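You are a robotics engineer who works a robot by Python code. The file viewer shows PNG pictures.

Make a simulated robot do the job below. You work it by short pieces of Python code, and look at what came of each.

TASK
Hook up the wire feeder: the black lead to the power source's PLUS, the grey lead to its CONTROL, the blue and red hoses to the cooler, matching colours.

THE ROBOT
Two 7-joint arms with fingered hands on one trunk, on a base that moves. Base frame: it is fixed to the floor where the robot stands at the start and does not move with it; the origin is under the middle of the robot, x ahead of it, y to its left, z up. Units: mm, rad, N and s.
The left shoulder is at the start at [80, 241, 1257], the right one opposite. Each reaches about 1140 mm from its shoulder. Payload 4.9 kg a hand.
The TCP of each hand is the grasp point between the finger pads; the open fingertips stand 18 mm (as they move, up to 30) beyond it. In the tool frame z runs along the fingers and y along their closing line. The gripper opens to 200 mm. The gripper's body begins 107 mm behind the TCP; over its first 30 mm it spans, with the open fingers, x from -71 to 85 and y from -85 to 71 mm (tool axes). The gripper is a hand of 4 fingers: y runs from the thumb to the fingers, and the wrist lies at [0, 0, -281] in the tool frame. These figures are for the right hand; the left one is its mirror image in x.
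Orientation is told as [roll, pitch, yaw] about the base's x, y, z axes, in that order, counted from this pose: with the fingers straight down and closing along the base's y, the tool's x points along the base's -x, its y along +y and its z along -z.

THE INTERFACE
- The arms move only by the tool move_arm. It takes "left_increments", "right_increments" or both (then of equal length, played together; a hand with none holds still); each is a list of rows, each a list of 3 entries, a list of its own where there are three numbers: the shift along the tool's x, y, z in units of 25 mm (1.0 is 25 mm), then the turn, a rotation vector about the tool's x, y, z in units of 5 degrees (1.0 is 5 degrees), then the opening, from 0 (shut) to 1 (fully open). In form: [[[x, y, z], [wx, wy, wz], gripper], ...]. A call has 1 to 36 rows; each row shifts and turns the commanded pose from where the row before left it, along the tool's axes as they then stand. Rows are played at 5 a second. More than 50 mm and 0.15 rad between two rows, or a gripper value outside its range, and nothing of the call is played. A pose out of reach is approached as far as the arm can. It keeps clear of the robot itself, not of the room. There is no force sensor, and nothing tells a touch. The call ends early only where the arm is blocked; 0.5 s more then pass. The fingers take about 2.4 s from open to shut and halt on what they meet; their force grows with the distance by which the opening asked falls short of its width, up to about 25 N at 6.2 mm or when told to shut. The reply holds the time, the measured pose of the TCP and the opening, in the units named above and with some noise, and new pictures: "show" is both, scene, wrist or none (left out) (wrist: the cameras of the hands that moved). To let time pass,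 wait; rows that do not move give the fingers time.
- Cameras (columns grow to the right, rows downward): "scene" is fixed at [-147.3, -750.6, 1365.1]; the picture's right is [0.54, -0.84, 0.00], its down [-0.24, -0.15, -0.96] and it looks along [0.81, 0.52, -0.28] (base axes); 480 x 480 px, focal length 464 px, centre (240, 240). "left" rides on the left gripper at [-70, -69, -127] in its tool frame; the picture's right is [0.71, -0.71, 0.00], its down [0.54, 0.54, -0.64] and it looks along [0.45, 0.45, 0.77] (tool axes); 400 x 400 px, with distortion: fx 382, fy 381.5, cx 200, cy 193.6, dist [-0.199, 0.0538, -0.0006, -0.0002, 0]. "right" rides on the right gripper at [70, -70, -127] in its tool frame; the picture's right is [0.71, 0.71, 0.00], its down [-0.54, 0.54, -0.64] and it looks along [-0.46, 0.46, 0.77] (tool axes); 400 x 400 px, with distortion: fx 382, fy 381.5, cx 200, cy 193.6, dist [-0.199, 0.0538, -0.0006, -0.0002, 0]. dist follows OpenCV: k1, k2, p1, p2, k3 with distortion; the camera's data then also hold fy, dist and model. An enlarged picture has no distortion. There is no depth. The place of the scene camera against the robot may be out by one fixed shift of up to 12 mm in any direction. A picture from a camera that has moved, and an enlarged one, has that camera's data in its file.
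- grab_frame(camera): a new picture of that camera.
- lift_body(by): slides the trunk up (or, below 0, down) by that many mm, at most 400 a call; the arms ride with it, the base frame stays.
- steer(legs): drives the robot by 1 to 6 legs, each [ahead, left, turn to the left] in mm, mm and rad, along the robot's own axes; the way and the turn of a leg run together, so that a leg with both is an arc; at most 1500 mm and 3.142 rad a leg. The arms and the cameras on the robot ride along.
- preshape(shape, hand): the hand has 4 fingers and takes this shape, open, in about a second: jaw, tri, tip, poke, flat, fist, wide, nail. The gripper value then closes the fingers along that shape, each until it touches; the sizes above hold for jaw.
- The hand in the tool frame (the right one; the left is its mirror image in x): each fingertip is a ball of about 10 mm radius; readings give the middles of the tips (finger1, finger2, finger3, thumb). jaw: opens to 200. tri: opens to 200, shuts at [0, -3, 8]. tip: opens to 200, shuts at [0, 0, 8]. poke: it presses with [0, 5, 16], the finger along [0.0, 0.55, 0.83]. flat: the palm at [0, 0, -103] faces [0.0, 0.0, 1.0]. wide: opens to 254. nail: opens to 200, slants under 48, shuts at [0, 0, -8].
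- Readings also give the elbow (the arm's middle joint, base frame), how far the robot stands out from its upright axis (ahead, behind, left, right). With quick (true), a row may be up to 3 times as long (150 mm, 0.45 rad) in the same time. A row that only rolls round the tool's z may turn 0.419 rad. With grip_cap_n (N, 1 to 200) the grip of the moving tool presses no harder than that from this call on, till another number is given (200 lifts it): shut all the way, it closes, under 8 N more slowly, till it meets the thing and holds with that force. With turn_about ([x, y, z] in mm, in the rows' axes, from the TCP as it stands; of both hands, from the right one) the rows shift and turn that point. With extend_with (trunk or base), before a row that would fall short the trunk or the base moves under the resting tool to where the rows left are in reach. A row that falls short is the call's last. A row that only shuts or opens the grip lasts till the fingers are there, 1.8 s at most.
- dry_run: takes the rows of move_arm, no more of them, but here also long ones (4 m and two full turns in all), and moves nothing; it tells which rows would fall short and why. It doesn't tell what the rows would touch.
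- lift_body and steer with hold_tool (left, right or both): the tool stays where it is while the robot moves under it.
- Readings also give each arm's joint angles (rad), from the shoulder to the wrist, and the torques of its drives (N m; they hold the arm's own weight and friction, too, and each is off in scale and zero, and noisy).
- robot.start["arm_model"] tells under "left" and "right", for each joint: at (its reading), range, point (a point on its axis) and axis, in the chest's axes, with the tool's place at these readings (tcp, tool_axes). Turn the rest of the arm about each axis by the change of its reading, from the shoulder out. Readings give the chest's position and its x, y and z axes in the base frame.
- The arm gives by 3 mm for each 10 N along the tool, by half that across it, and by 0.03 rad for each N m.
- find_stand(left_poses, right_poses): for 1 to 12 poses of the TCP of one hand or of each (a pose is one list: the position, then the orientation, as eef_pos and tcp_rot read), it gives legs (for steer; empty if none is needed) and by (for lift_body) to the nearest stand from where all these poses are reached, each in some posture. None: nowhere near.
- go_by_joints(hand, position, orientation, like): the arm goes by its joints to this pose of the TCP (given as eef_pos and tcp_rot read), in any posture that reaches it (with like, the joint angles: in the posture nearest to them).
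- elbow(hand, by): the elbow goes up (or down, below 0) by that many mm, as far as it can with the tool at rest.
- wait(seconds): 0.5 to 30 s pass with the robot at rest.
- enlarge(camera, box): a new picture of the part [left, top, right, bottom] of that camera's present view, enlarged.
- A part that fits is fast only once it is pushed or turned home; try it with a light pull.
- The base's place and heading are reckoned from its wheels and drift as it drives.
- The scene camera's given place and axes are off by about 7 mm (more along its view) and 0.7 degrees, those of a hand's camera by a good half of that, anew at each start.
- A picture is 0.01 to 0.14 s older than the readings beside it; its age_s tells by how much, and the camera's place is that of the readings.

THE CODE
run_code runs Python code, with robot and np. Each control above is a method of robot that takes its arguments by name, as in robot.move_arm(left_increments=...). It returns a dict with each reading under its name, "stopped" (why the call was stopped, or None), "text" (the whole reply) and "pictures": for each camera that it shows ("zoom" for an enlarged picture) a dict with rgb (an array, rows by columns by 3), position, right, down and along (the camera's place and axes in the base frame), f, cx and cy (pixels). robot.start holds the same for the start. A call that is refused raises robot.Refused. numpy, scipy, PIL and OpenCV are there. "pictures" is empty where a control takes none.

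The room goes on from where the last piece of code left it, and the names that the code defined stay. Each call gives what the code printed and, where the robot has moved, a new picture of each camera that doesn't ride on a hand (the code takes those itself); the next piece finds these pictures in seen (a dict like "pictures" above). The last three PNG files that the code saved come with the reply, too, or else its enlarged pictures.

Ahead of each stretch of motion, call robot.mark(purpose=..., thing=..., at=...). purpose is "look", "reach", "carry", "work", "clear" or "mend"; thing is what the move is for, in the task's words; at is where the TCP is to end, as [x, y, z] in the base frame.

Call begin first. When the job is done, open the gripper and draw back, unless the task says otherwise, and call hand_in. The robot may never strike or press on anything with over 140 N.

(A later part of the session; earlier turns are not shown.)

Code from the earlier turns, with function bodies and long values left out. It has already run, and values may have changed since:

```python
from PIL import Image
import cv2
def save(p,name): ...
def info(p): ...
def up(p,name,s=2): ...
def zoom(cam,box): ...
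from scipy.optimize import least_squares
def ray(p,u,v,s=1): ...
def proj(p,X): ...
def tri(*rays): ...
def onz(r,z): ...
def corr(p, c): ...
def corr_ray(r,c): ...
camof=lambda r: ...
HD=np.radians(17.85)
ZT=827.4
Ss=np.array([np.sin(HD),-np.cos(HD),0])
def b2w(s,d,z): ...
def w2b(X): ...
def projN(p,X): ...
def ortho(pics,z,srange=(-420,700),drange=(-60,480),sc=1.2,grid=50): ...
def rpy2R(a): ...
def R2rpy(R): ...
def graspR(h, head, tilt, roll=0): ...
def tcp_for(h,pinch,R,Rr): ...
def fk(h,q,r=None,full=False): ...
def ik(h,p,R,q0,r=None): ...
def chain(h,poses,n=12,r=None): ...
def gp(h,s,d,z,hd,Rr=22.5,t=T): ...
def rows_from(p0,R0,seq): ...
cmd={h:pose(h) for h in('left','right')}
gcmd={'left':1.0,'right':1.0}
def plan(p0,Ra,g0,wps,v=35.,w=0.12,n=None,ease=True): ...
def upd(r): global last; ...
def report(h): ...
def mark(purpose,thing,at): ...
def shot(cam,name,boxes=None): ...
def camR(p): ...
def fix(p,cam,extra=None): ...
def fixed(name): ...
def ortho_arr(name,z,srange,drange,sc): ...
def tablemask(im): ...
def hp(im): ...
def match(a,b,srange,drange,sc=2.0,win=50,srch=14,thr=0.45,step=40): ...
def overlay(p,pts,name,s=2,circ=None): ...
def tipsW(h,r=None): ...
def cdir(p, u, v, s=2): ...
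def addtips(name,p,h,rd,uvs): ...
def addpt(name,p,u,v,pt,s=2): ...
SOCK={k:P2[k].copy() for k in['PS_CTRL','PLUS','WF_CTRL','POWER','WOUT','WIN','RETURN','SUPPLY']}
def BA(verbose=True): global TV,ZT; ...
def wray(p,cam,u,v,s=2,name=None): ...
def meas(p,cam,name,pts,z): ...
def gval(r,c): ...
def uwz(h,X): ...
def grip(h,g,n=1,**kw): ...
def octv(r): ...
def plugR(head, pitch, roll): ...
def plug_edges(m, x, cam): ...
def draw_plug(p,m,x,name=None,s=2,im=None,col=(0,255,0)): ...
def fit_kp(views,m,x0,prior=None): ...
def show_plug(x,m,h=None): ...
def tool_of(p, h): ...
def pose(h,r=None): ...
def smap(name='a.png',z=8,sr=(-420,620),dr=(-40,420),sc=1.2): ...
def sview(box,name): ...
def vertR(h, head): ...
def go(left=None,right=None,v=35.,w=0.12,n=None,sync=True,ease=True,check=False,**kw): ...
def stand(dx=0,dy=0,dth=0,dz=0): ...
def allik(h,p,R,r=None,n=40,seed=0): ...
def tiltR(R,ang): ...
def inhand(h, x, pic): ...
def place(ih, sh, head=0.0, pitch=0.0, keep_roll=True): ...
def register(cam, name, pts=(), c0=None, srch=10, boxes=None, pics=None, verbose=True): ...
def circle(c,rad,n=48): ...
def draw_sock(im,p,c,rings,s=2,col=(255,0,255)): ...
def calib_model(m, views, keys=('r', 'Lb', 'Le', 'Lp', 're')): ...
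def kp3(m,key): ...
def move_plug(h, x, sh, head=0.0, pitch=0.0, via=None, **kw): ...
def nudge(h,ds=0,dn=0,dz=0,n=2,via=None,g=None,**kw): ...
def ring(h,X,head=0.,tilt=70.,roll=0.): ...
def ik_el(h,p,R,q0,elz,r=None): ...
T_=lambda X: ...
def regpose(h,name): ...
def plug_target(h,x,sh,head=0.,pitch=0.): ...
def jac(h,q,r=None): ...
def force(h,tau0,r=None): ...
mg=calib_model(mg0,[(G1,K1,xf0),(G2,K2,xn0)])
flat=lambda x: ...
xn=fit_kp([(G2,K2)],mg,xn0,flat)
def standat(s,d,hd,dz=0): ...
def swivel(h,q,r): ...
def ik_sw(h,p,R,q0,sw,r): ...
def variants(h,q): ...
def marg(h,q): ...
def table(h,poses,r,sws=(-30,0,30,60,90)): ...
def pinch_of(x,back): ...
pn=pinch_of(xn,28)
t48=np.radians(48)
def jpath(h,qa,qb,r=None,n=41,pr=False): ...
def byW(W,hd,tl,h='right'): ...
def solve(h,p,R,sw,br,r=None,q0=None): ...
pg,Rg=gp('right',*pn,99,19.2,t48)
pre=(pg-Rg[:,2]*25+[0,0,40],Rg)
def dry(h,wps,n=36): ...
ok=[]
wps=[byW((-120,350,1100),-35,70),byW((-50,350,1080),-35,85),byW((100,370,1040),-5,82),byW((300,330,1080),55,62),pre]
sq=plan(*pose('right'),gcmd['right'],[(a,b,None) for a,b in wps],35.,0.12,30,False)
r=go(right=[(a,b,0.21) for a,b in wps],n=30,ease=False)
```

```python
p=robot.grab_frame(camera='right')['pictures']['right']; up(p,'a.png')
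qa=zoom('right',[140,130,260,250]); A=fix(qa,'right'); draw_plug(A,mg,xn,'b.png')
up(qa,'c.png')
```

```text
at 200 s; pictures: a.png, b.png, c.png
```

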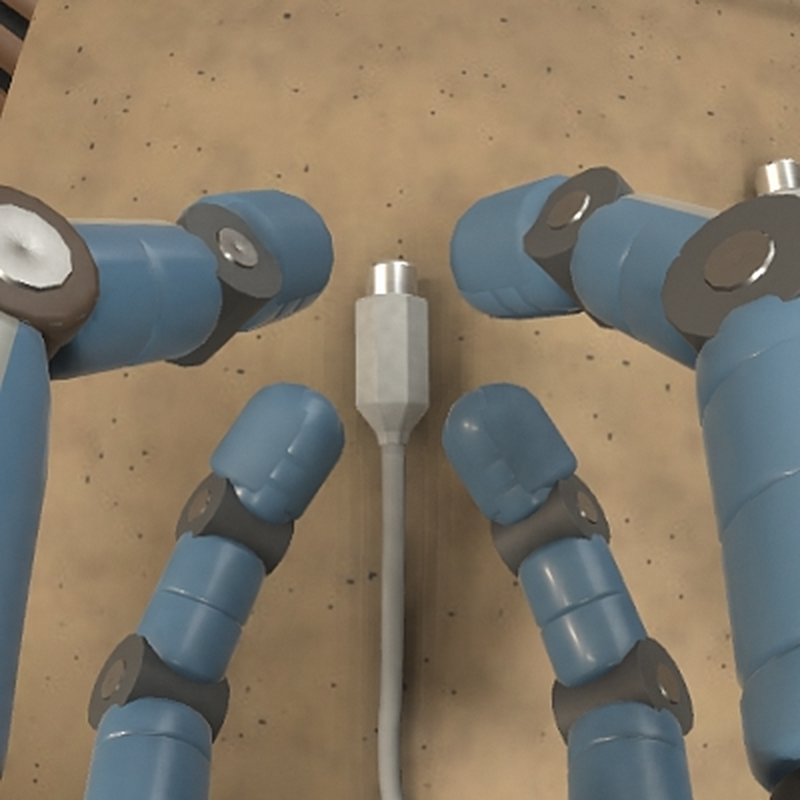

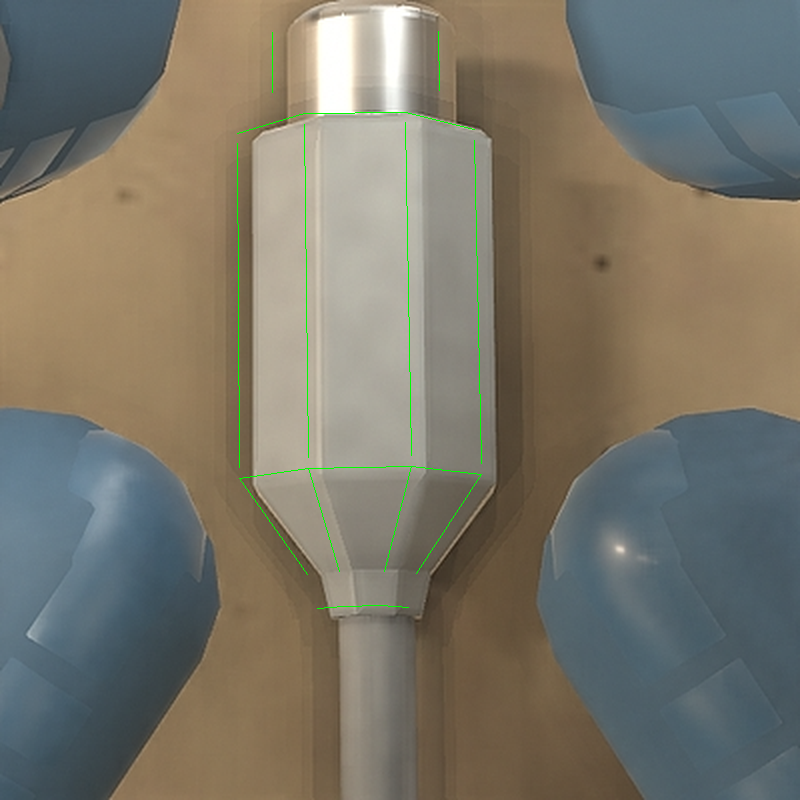

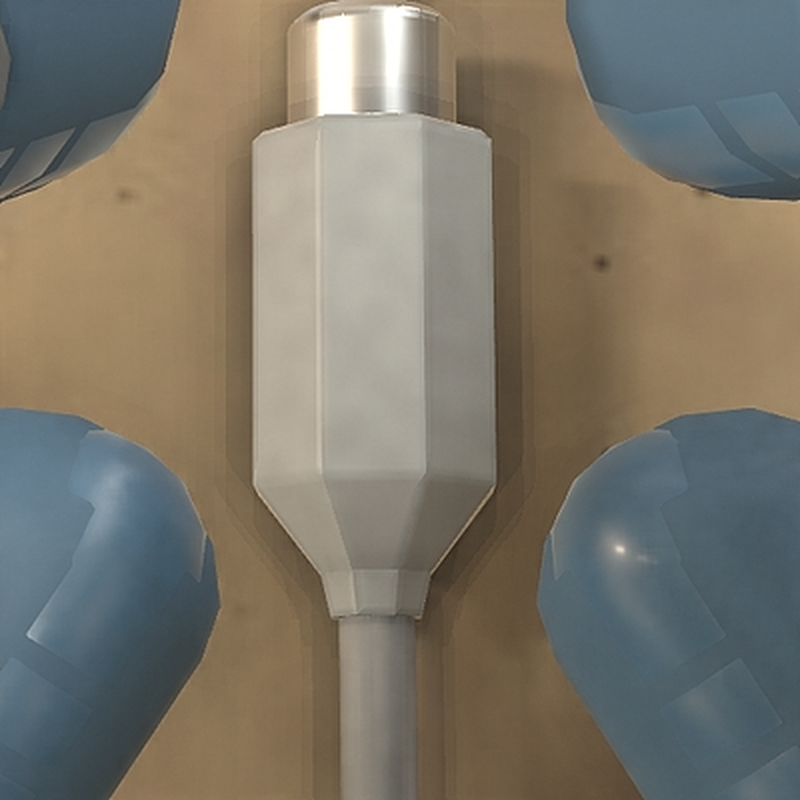

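```python
xh=fit_kp([(A,dict(s7=(321,115),s0=(420,115),s6=(252,136),s1=(492,136),b7=(323,473),b0=(426,472),b6=(253,485),b1=(496,484),e7=(358,614),e0=(395,614)))],mg,xn,lambda x:[(x[2]-ZT-mg['r'])/0.5,x[4]/0.002,x[5]/0.002]); show_plug(xh,mg,'right')
pn2=pinch_of(xh,27); pn2[2]=ZT+11.3
pg,Rg=gp('right',*pn2,np.degrees(xh[3]-HD),19.1,t48)
wpsC=lambda: [(pg+[0,0,60],Rg),gp('right',60,240,960,60,19.1,t48),gp('right',-110,200,985,15,19.1,t48),gp('right',-170,70,972,0,19.1,t48),gp('right',-170,30,970,0,19.1,np.radians(62))]
print(dry('right',[(pg,Rg)]+wpsC())['text'])
```

```text
rms 1.42 sd [0.1 0.1 0.7] [0.2 0.1 0.1]
shoulder(b) [136.4 218.6 832.7] tip(b) [123.7 220.6 832.7] head/pitch/roll [98.8 -0.   0. ]
  angle to tool z 42.1 tips in plug axes (nose,right,up): [array([-15.8,  20.2,  87. ]), array([-44. ,  20.5,  54.4]), array([-43.4, -23.5,  54.2]), array([-14.9, -22.5,  86.5])]
every row is in reach
right fingertips at the last pose, as now bent (base frame): [[798.0, 92.0, 1006.0], [779.0, 85.0, 968.0], [766.0, 127.0, 968.0], [785.0, 133.0, 1007.0]]
at 200 s; pictures: scene
```

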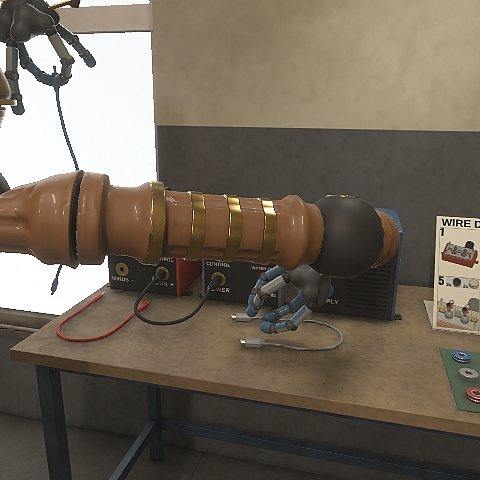

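```python
mark('reach','grey lead',pg)
go(right=[(pg-Rg[:,2]*6+[0,0,16],Rg,None),(pg,Rg,None)],n=5)
up(robot.grab_frame(camera='right')['pictures']['right'],'a.png')
qa=zoom('right',[110,100,280,270]); up(qa,'b.png')
sview([225,300,305,365],'c.png')
print([w2b(t) for t in tipsW('right')])
```

```text
right tcp(b) [157.1 217.3 852.5] err(s,d,z) [0.8 1.8 1.2] rot err [ 0.03  0.05 -0.09] grip 42.2 
  tips [[30.2, -0.4, 7.4], [0.3, 30.7, 8.3], [-31.0, -0.3, 8.4], [-0.2, -30.3, 7.9]] 
  q [0.838, 1.414, -1.852, 1.161, 2.375, -1.44, 0.469] tau [1.5, 47.81, 10.12, 1.95, 2.3, -0.89, -0.27] elbow(b) [ 334.8  584.3 1174. ]
t 201.2 5 rows []
[array([133.8, 199.8, 864.1]), array([161.5, 194.7, 831.4]), array([168.3, 238.3, 831.3]), array([140.1, 242. , 863.6])]
at 201 s; pictures: scene, a.png, b.png, c.png
```

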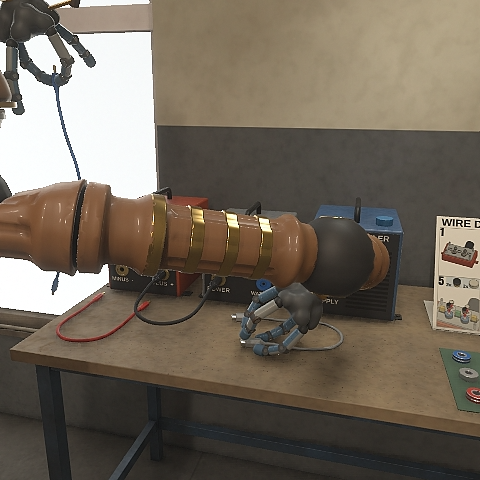

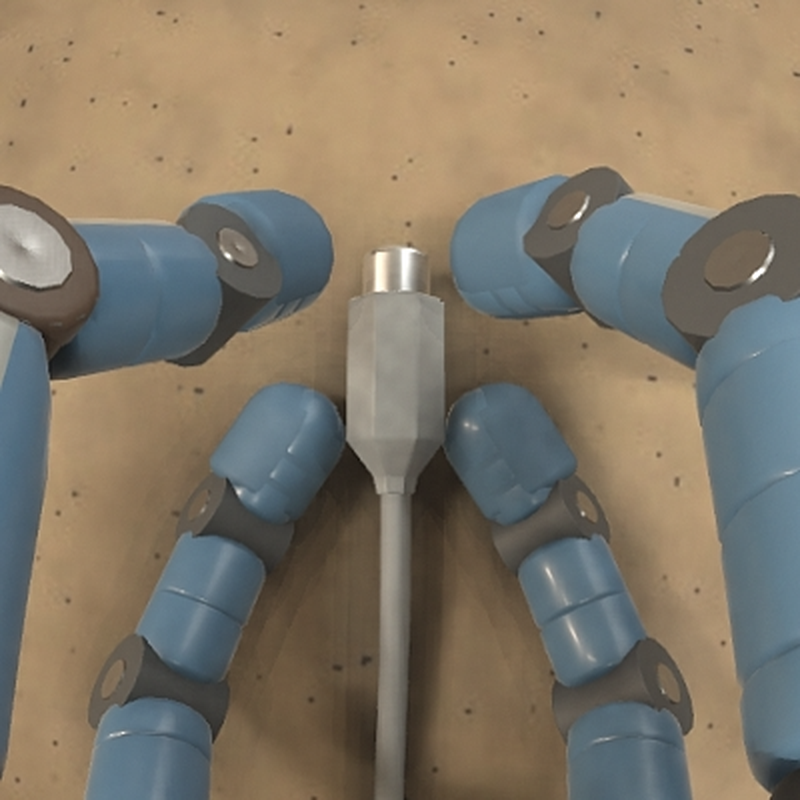

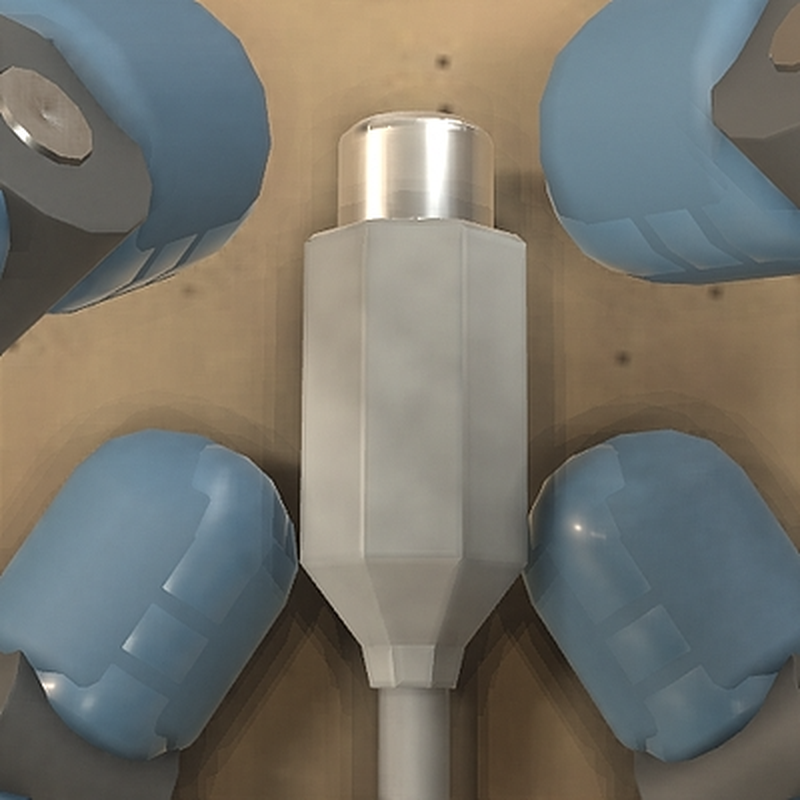

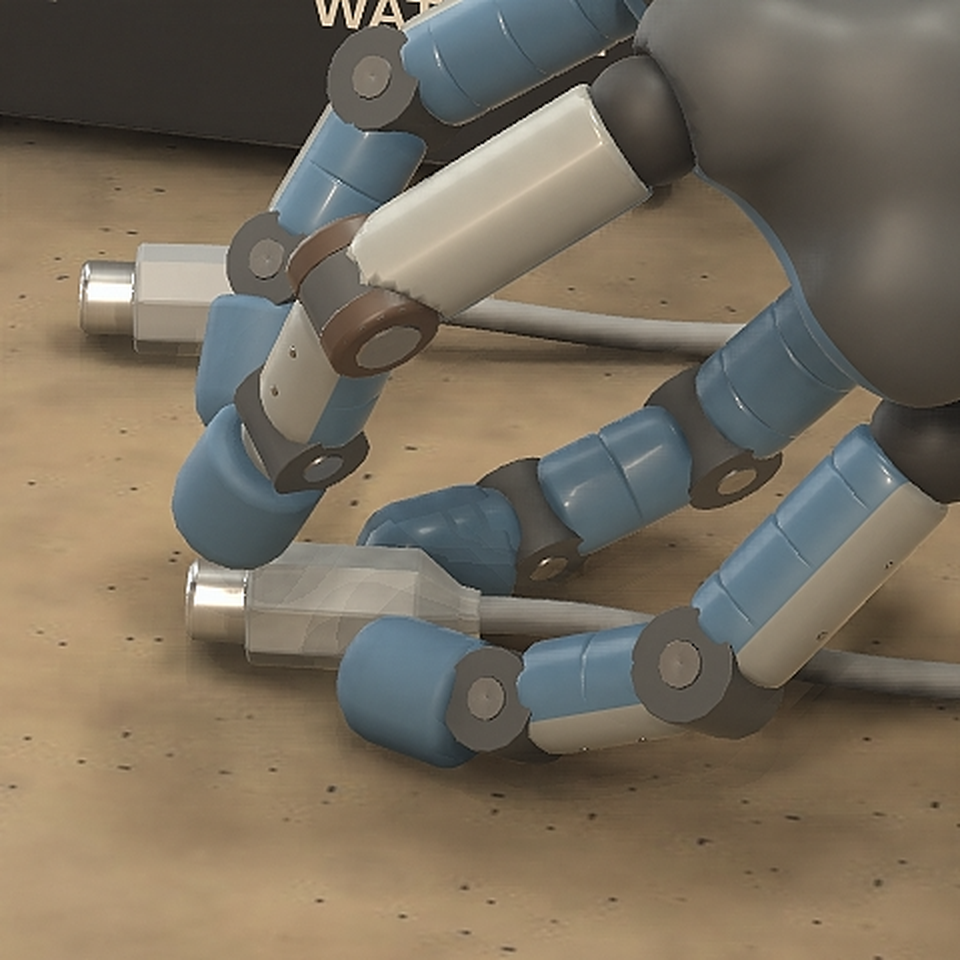

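```python
p,R=cmd['right']; f_=plugR(*xh[3:6])[:,0]
go(right=[(p+f_*3.2,R,None)],n=1,sync=False,ease=False)
grip('right',0.04,1,grip_cap_n=6)
qa=zoom('right',[110,100,280,270]); up(qa,'a.png')
p,R=cmd['right']
mark('carry','grey lead',gp('right',-170,62,972,0,19.1,t48)[0])
go(right=[(p+[0,0,45],R,None)],n=4,sync=False,grip_cap_n=10)
qa=zoom('right',[110,100,280,270]); up(qa,'b.png')
Sa=sview([225,285,305,365],'c.png')
```

```text
right tcp(b) [154.8 217.5 852.2] err(s,d,z) [1.6 1.5 0.9] rot err [-0.02  0.1  -0.12] grip 42.2 
  tips [[30.2, -0.4, 7.4], [0.3, 30.7, 8.3], [-31.0, -0.3, 8.4], [-0.2, -30.3, 7.9]] 
  q [0.838, 1.414, -1.852, 1.166, 2.372, -1.436, 0.475] tau [0.86, 46.3, 10.23, 2.1, 2.31, -0.88, -0.28] elbow(b) [ 333.   583.5 1174.2]
t 201.6 1 rows []
right tcp(b) [154.6 217.4 852.2] err(s,d,z) [1.5 1.4 0.9] rot err [-0.01  0.09 -0.1 ] grip 27.3 
  tips [[16.4, 0.4, 4.2], [5.0, 21.4, 6.4], [-21.9, -4.5, 6.8], [0.2, -16.9, 5.3]] 
  q [0.838, 1.414, -1.852, 1.166, 2.372, -1.436, 0.475] tau [1.08, 47.02, 10.43, 1.66, 2.47, -1.01, -0.28] elbow(b) [ 333.   583.5 1174.2]
t 206.8 None []
right tcp(b) [154.7 218.1 896.9] err(s,d,z) [1.5 2.1 0.6] rot err [-0.06  0.03 -0.1 ] grip 26.5 
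  tips [[12.7, -0.4, 2.6], [4.5, 19.8, 7.6], [-21.2, -4.6, 6.9], [-0.1, -14.5, 3.3]] 
  q [0.862, 1.47, -1.822, 1.225, 2.398, -1.452, 0.524] tau [1.25, 46.32, 10.9, 0.86, 2.58, -1.01, -0.32] elbow(b) [ 345.6  589.9 1200.9]
t 208.2 4 rows []
at 208 s; pictures: scene, a.png, b.png, c.png
```

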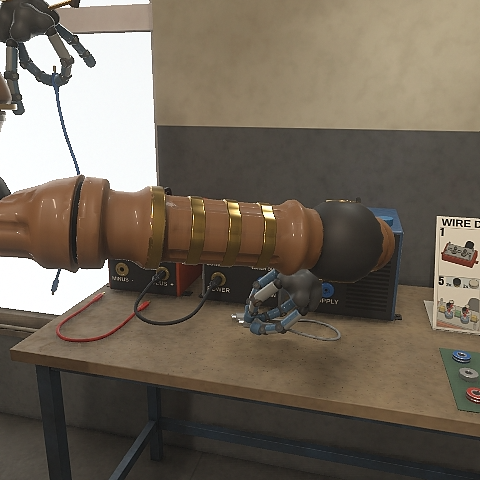

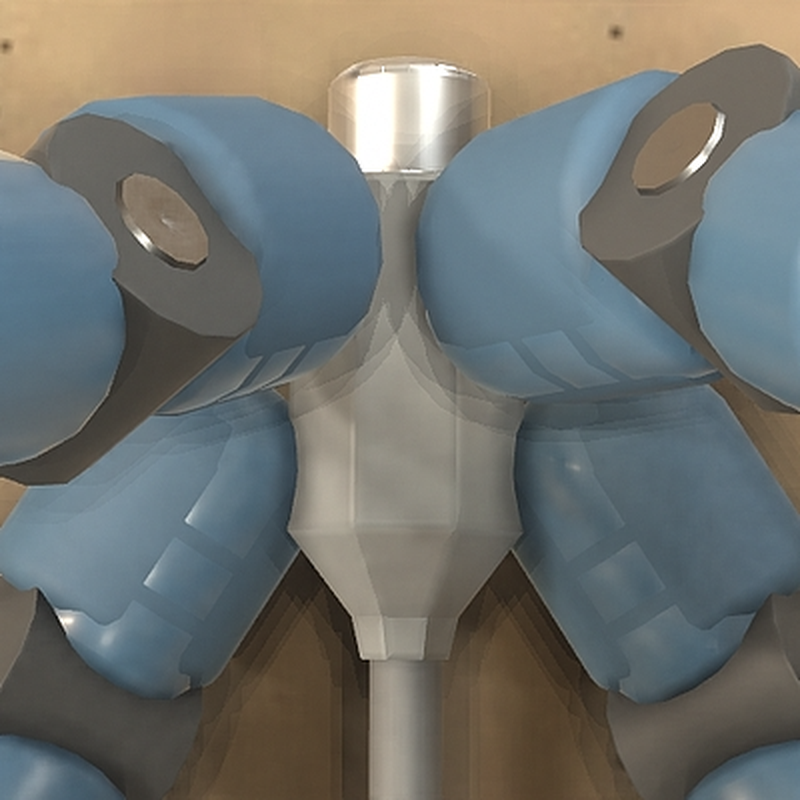

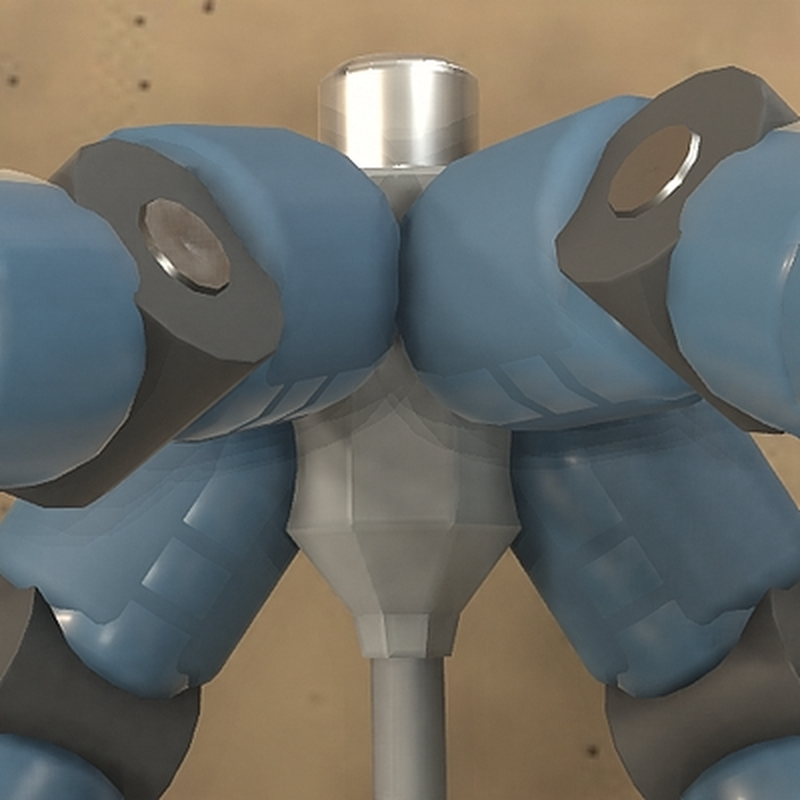

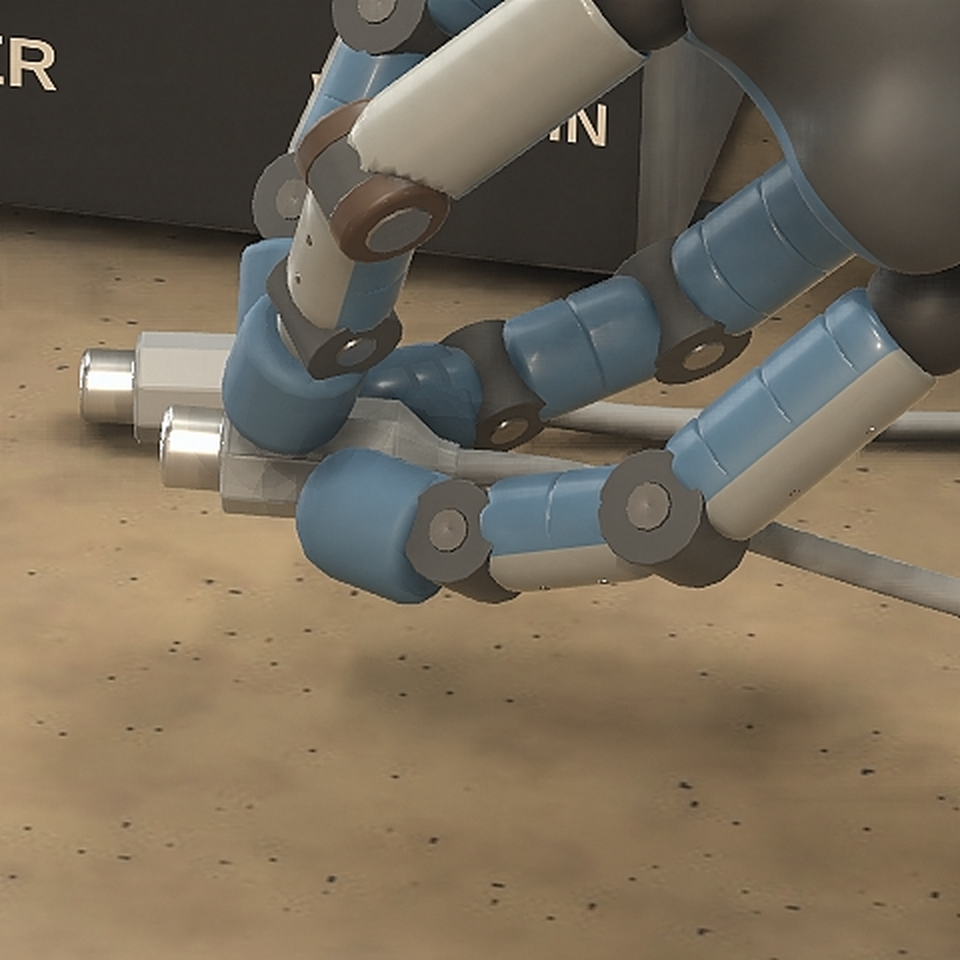

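```python
q1=zoom('right',[155,105,235,185]); up(q1,'a.png')
q2=zoom('right',[155,180,235,260]); up(q2,'b.png')
Sa=sview([235,305,268,338],'c.png')
```

```text
at 208 s; pictures: a.png, b.png, c.png
```

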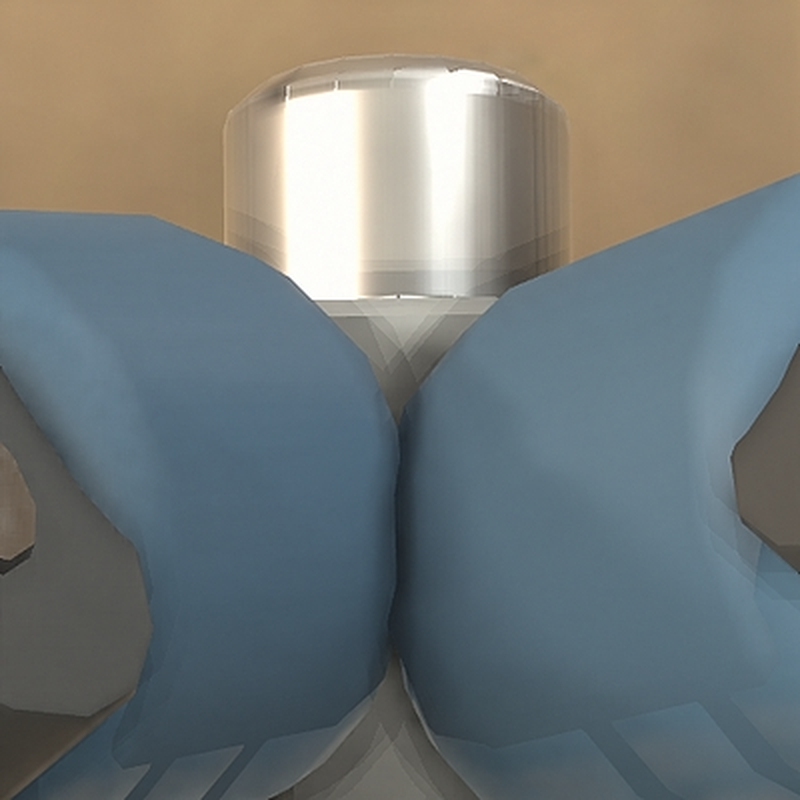

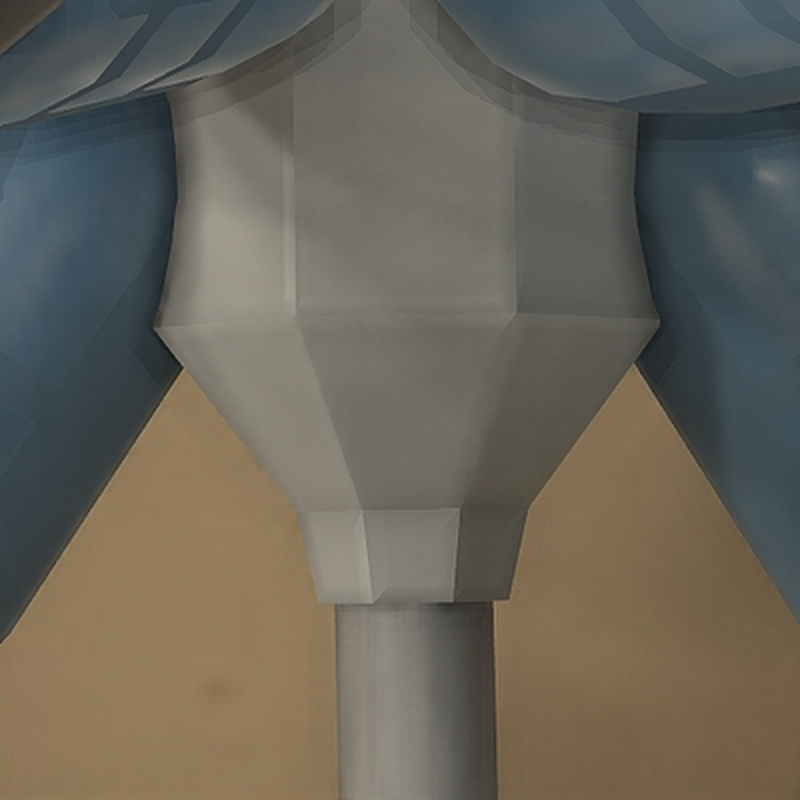

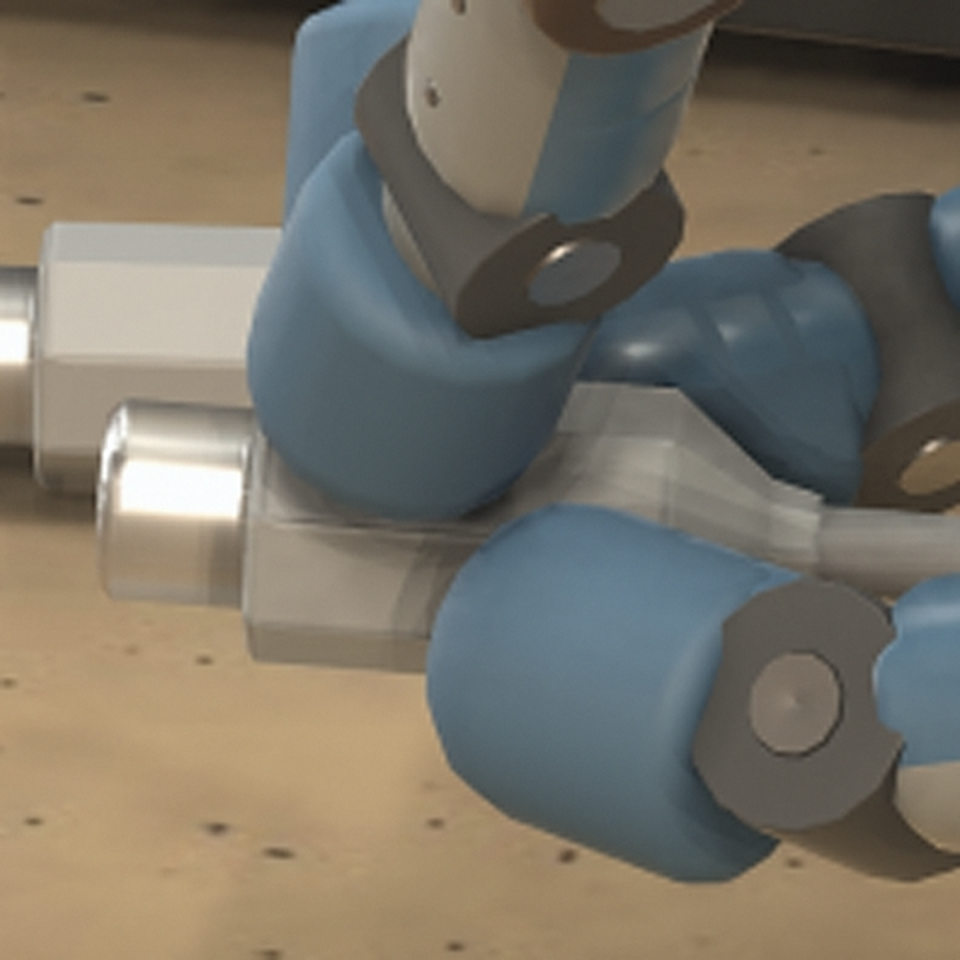

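```python
def segd(a,b,uv):
    d=b-a; n=np.array([-d[1],d[0]])/np.linalg.norm(d); return (np.array(uv)-a)@n
def fit2(views,m,x0,prior=None,verbose=True):
    # keys as in fit_kp; also 'pL','pR' (pin outline), 'Ekj' (a point on the edge from keypoint k to j, e.g. 'E:s7:s0')
    def f(x):
        M=plugR(*x[3:6]); out=[]
        for p,kps in views:
            P2=lambda v: proj(p,x[:3]+M@v)*2
            for k,uv in kps.items():
                if k[0]=='p':
                    c=M.T@(np.array(p['position'])-x[:3]); a0=np.arctan2(c[2],c[1]); al=np.arccos(m['rp']/np.linalg.norm(c[1:]))
                    ds=[]
                    for sg in(1,-1):
                        q=m['rp']*np.array([np.cos(a0+sg*al),np.sin(a0+sg*al)]); ds.append(segd(P2(np.r_[0,q]),P2(np.r_[m['Lp'],q]),uv))
                    out.append(min(ds,key=abs)/1.5)
                elif k[0]=='E':
                    _,a,b=k.split(':')[:3]; out.append(segd(P2(kp3(m,a)),P2(kp3(m,b)),uv)/1.5)
                else: out+=list((P2(kp3(m,k))-uv)/1.5)
        if prior: out+=list(prior(x))
        return np.array(out)
    s=least_squares(f,x0,x_scale=[1,1,1,.02,.02,.05],loss='soft_l1'); sd=np.sqrt(np.diag(np.linalg.inv(s.jac.T@s.jac)))
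    if verbose: print('rms',round(float(np.sqrt(np.mean(s.fun**2)))*1.5,2),'sd',sd[:3],np.degrees(sd[3:]),'res',np.round(s.fun*1.5).astype(int).tolist())
    return s.x
e=register('right','g1')
A1=fix(q1,'right',e); A2=fix(q2,'right',e)
Kh1={'t':(398,54),'pL':(225,200),'pR':(571,200),'E:s7:s0':(400,300)}
Kh2=dict(b7=(297,319),b0=(515,315),b6=(156,327),b1=(660,322),e7=(375,602),e0=(454,601),e6=(318,602),e1=(511,599))
Ks=dict(s6=(251,519),s5=(248,620),s4=(253,659),b0=(680,388),b7=(673,441),tc=(102,499),p1=(180,402),p2=(180,602))
x0=xh+[0,0,45,0,0,0]
xm=fit2([(A1,Kh1),(A2,Kh2)],mg,x0); show_plug(xm,mg,'right')
xs=fit2([(A1,Kh1),(A2,Kh2),(Sa,Ks)],mg,x0); show_plug(xs,mg,'right')
xsc=fit2([(Sa,Ks)],mg,xs,lambda x:[(w2b(x[:3])[1]-w2b(xm[:3])[1])/0.1,(x[3]-xm[3])/0.002]); show_plug(xsc,mg)
print(w2b(A1['position']),w2b(A2['position']))
```

```text
g1 179 matches; corr [-0.2 -1.2  1.1] [ 0.01 -0.1  -0.01] sd [0.38, 0.43, 0.21] rms 0.13
rms 2.89 sd [0.  0.  0.3] [0.1 0.3 0.4] res [-4, -1, -1, 0, -11, 0, -1, 2, 0, -1, 4, 4, 1, -2, -1, 0, -1, 1, 0, -1, 0]
shoulder(b) [130.9 222.5 883.6] tip(b) [118.2 224.7 883.9] head/pitch/roll [100.1   1.6  -0.3]
  angle to tool z 43.7 tips in plug axes (nose,right,up): [array([-15.3,   8.8,  18.9]), array([-25.7,  17. ,   0.8]), array([-26. , -18.5,   0.8]), array([-13.7, -10.2,  19.1])]
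rms 2.63 sd [0.1 0.  0.1] [0.1 0.2 0.4] res [-3, -5, -1, -1, -9, 0, -1, 2, 0, -2, 3, 4, 0, -2, -1, 0, -1, 0, -1, -1, -1, 6, 0, 3, 4, 0, 2, 0, 0, 2, -2, 1, -3, -1, 2]
shoulder(b) [130.8 222.5 884. ] tip(b) [118.1 224.7 884.4] head/pitch/roll [100.    2.1  -0.3]
  angle to tool z 44.1 tips in plug axes (nose,right,up): [array([-15.2,   8.8,  18.6]), array([-25.8,  16.9,   0.7]), array([-26.1, -18.5,   0.7]), array([-13.6, -10.2,  18.8])]
rms 1.9 sd [0.1 0.1 0.1] [0.1 0.2 0.6] res [4, 0, 1, 4, -2, 1, -2, 0, 0, -1, -1, -3, -2, 1, 0, -1]
shoulder(b) [130.7 222.5 884. ] tip(b) [118.  224.7 884.5] head/pitch/roll [100.    2.1  -0.5]
[ 177.9  212.5 1050.5] [ 177.9  212.5 1050.5]
at 208 s; pictures: 691_zoom.png, 692_zoom.png, 693_zoom.png
```

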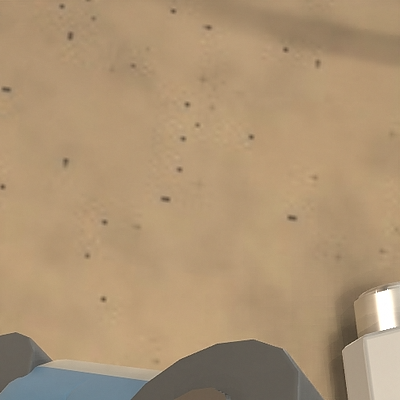

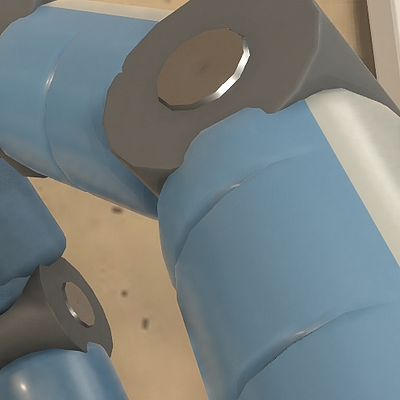

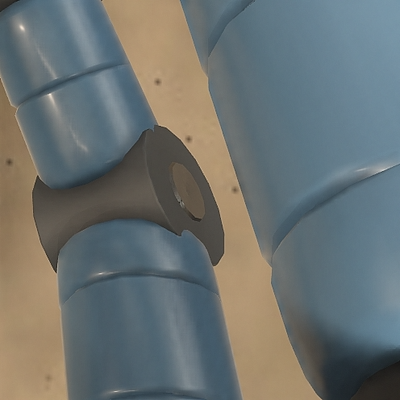

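```python
def incam(x,pic): M=camR(pic); return M.T@(x[:3]-pic['position']),M.T@plugR(*x[3:6])
def fromcam(ic,pic):
    M=camR(pic); P=pic['position']+M@ic[0]; Rm=M@ic[1]; f=Rm[:,0]; hd=np.arctan2(f[1],f[0]); pt=np.arcsin(f[2]); M0=plugR(hd,pt,0)
    return np.r_[P,hd,pt,np.arctan2(-Rm[:,1]@M0[:,2],Rm[:,1]@M0[:,1])]
IC=incam(xs,A1)
regpose('right','g1')
T_=lambda s,d,z,hd:(*plug_target('right',xs,b2w(s,d,z),hd,0),None)
wps=[T_(70,240,955,68),T_(-60,215,990,25),T_(-155,120,982,3),T_(-170,36,971,0)]
print(dry('right',[w_[:2] for w_ in wps])['text'])
mark('carry','grey lead',wps[-1][0])
r=go(right=wps,v=28,w=0.10)
up(robot.grab_frame(camera='right')['pictures']['right'],'a.png')
q1=zoom('right',[155,105,235,185]); up(q1,'b.png')
q2=zoom('right',[155,180,235,260]); up(q2,'c.png')
```

```text
every row is in reach
right fingertips at the last pose, as now bent (base frame): [[759.0, 93.0, 990.0], [751.0, 81.0, 973.0], [740.0, 116.0, 972.0], [754.0, 111.0, 990.0]]
right tcp(b) [-169.2   60.   985.8] err(s,d,z) [0.8 1.1 2. ] rot err [ 0.27 -0.43  0.19] grip 27.4 
  tips [[12.1, 0.5, 1.8], [4.8, 19.8, 6.3], [-21.2, -4.6, 6.9], [0.4, -13.6, 3.2]] 
  q [-0.038, 0.599, -0.635, 1.955, 0.035, -1.684, 2.808] tau [1.22, 36.39, 4.22, 15.05, -0.51, 1.42, -0.33] elbow(b) [  1.3 523.4 903.5]
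t 215.4 24 rows []
at 215 s; pictures: scene, a.png, b.png, c.png
```

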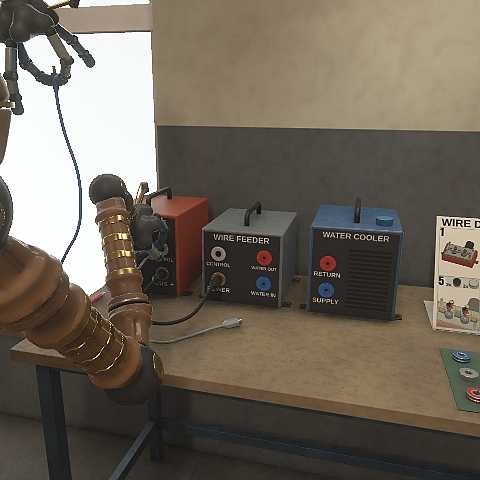

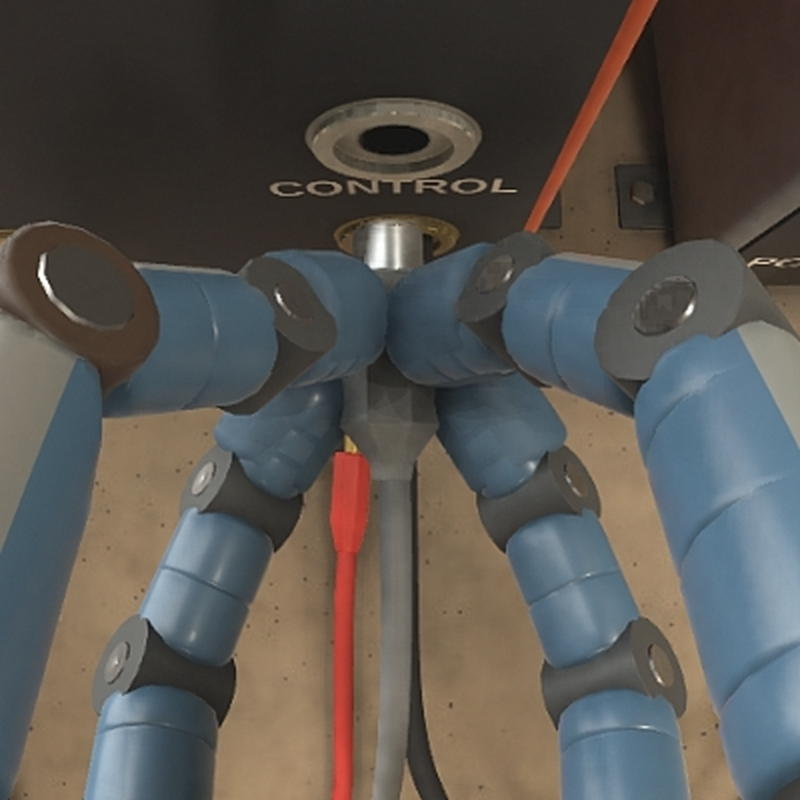

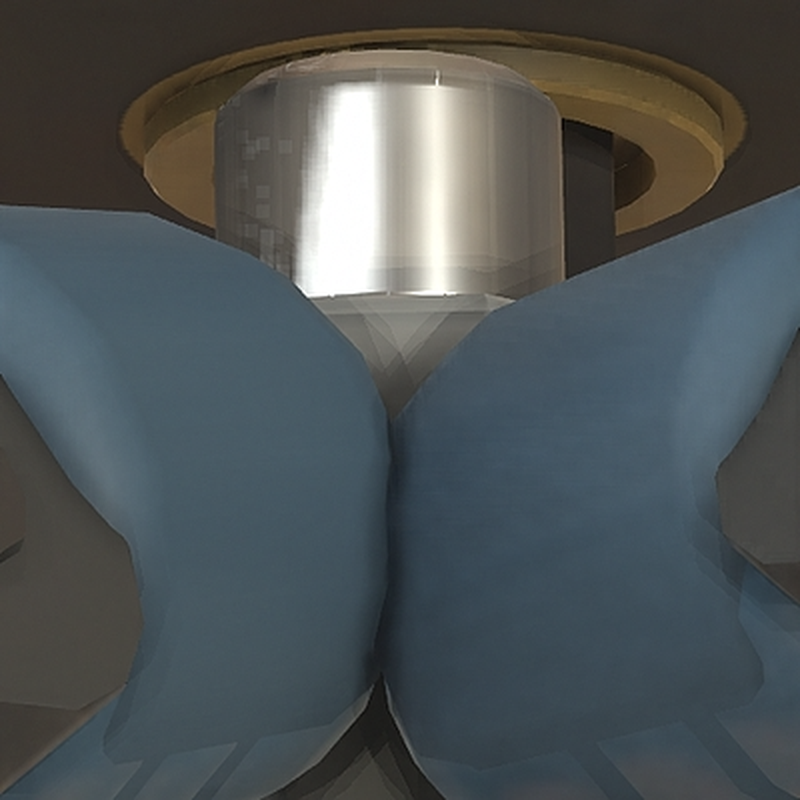

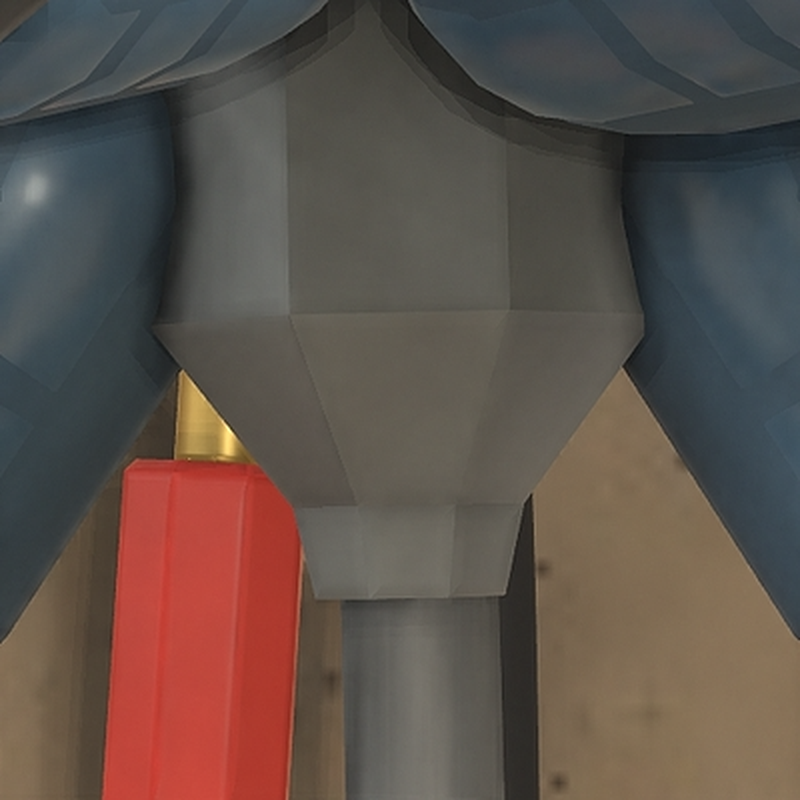

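```python
q3=zoom('right',[150,30,240,120]); up(q3,'a.png')
def hole_center(pic,cam,c,rad,thr=None,extra=None,name=None):
    # edge points of the dark disc, cast on the hole plane; returns the centre's pixel (2x) and the radius seen
    P=fix(pic,cam,extra); g=cv2.cvtColor(np.asarray(pic['rgb']).astype('uint8'),cv2.COLOR_RGB2LAB).astype('f4')[...,0]
    g=cv2.GaussianBlur(g,(0,0),0.8); c0=np.array(c,float); Z=np.array([0,0,1.])
    for it in range(4):
        pts=[]
        for a in np.linspace(0,2*np.pi,72,endpoint=False):
            rr=np.linspace(rad*0.35,rad*1.6,120); X=c0+rr[:,None]*(np.cos(a)*Ss+np.sin(a)*Z); u,v,_=projN(P,X)
            val=cv2.remap(g,(u-0.5).astype('f4')[None],(v-0.5).astype('f4')[None],cv2.INTER_LINEAR)[0]
            lo=np.median(val[:15]); hi=val.max(); 
            if hi-lo<20: continue
            i=np.argmax(val>lo+(thr or 0.4)*(hi-lo)); pts.append([(X[i]-c)@Ss,X[i][2]-c[2]])
        pts=np.array(pts); s=least_squares(lambda z:np.hypot(*(pts-z[:2]).T)-z[2],[0,0,rad],loss='cauchy',f_scale=0.15).x
        c0=np.array(c)+s[0]*Ss+s[1]*Z
    uv=proj(P,c0)*2; res=np.hypot(*(pts-s[:2]).T)-s[2]
    print('hole seen at offset (s,z)',np.round(s[:2],2).tolist(),'radius',round(s[2],2),'inliers',int((abs(res)<0.3).sum()))
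    if name:
        im=Image.fromarray(np.asarray(pic['rgb']).astype('uint8')).resize((800,800),Image.LANCZOS); draw_sock(im,P,c0,[(s[2],0),(15,2.5)]); im.save(name)
    return uv,s[2]
uv,rr=hole_center(q3,'right',SOCK['PS_CTRL'],8.8,name='a.png')
e=register('right','g2',pts=[(cdir(q3,*uv),SOCK['PS_CTRL'])])
hole_center(q3,'right',SOCK['PS_CTRL'],8.8,extra=e)
A1=fix(q1,'right',e); A2=fix(q2,'right',e)
Kh1={'t':(390,50),'pL':(216,200),'pR':(563,200),'E:s7:s0':(400,295)}
Kh2=dict(b7=(291,315),b0=(510,311),b6=(153,325),b1=(645,320),e7=(371,598),e0=(450,596),e6=(314,598),e1=(505,594))
Kh2.pop('b1')
x0=fromcam(IC,A1); show_plug(x0,mg)
xm=fit2([(A1,Kh1),(A2,Kh2)],mg,x0); show_plug(xm,mg,'right')
print(w2b(SOCK['PS_CTRL']))
draw_plug(A2,mg,xm,'b.png'); smap('c.png')
```

```text
hole seen at offset (s,z) [2.43, -4.31] radius 8.79 inliers 72
g2 11 matches; corr [-2.4 -1.7  0.1] [-0.09  0.02 -0.07] sd [0.39, 0.64, 0.4] rms 0.78
hole seen at offset (s,z) [0.02, -1.18] radius 8.65 inliers 72
shoulder(b) [-171.5   35.4  973.5] tip(b) [-171.6   22.6  973.6] head/pitch/roll [ 0.2  0.3 -0.1]
rms 3.15 sd [0.  0.1 0.3] [0.1 0.3 0.4] res [-4, -1, -2, 0, -12, 1, 0, 1, -1, -3, 2, -2, -1, -1, 0, 0, 0, 1, 0]
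shoulder(b) [-171.9   35.3  973.1] tip(b) [-172.    22.5  973.2] head/pitch/roll [ 0.4  0.  -0.1]
  angle to tool z 43.6 tips in plug axes (nose,right,up): [array([-18. ,  11.5,  17. ]), array([-27.9,  19.6,   0.2]), array([-27.4, -16. ,  -0.8]), array([-15.4,  -6.7,  17.4])]
[-170.4   -1.2  970.6]
at 215 s; pictures: a.png, b.png, c.png
```

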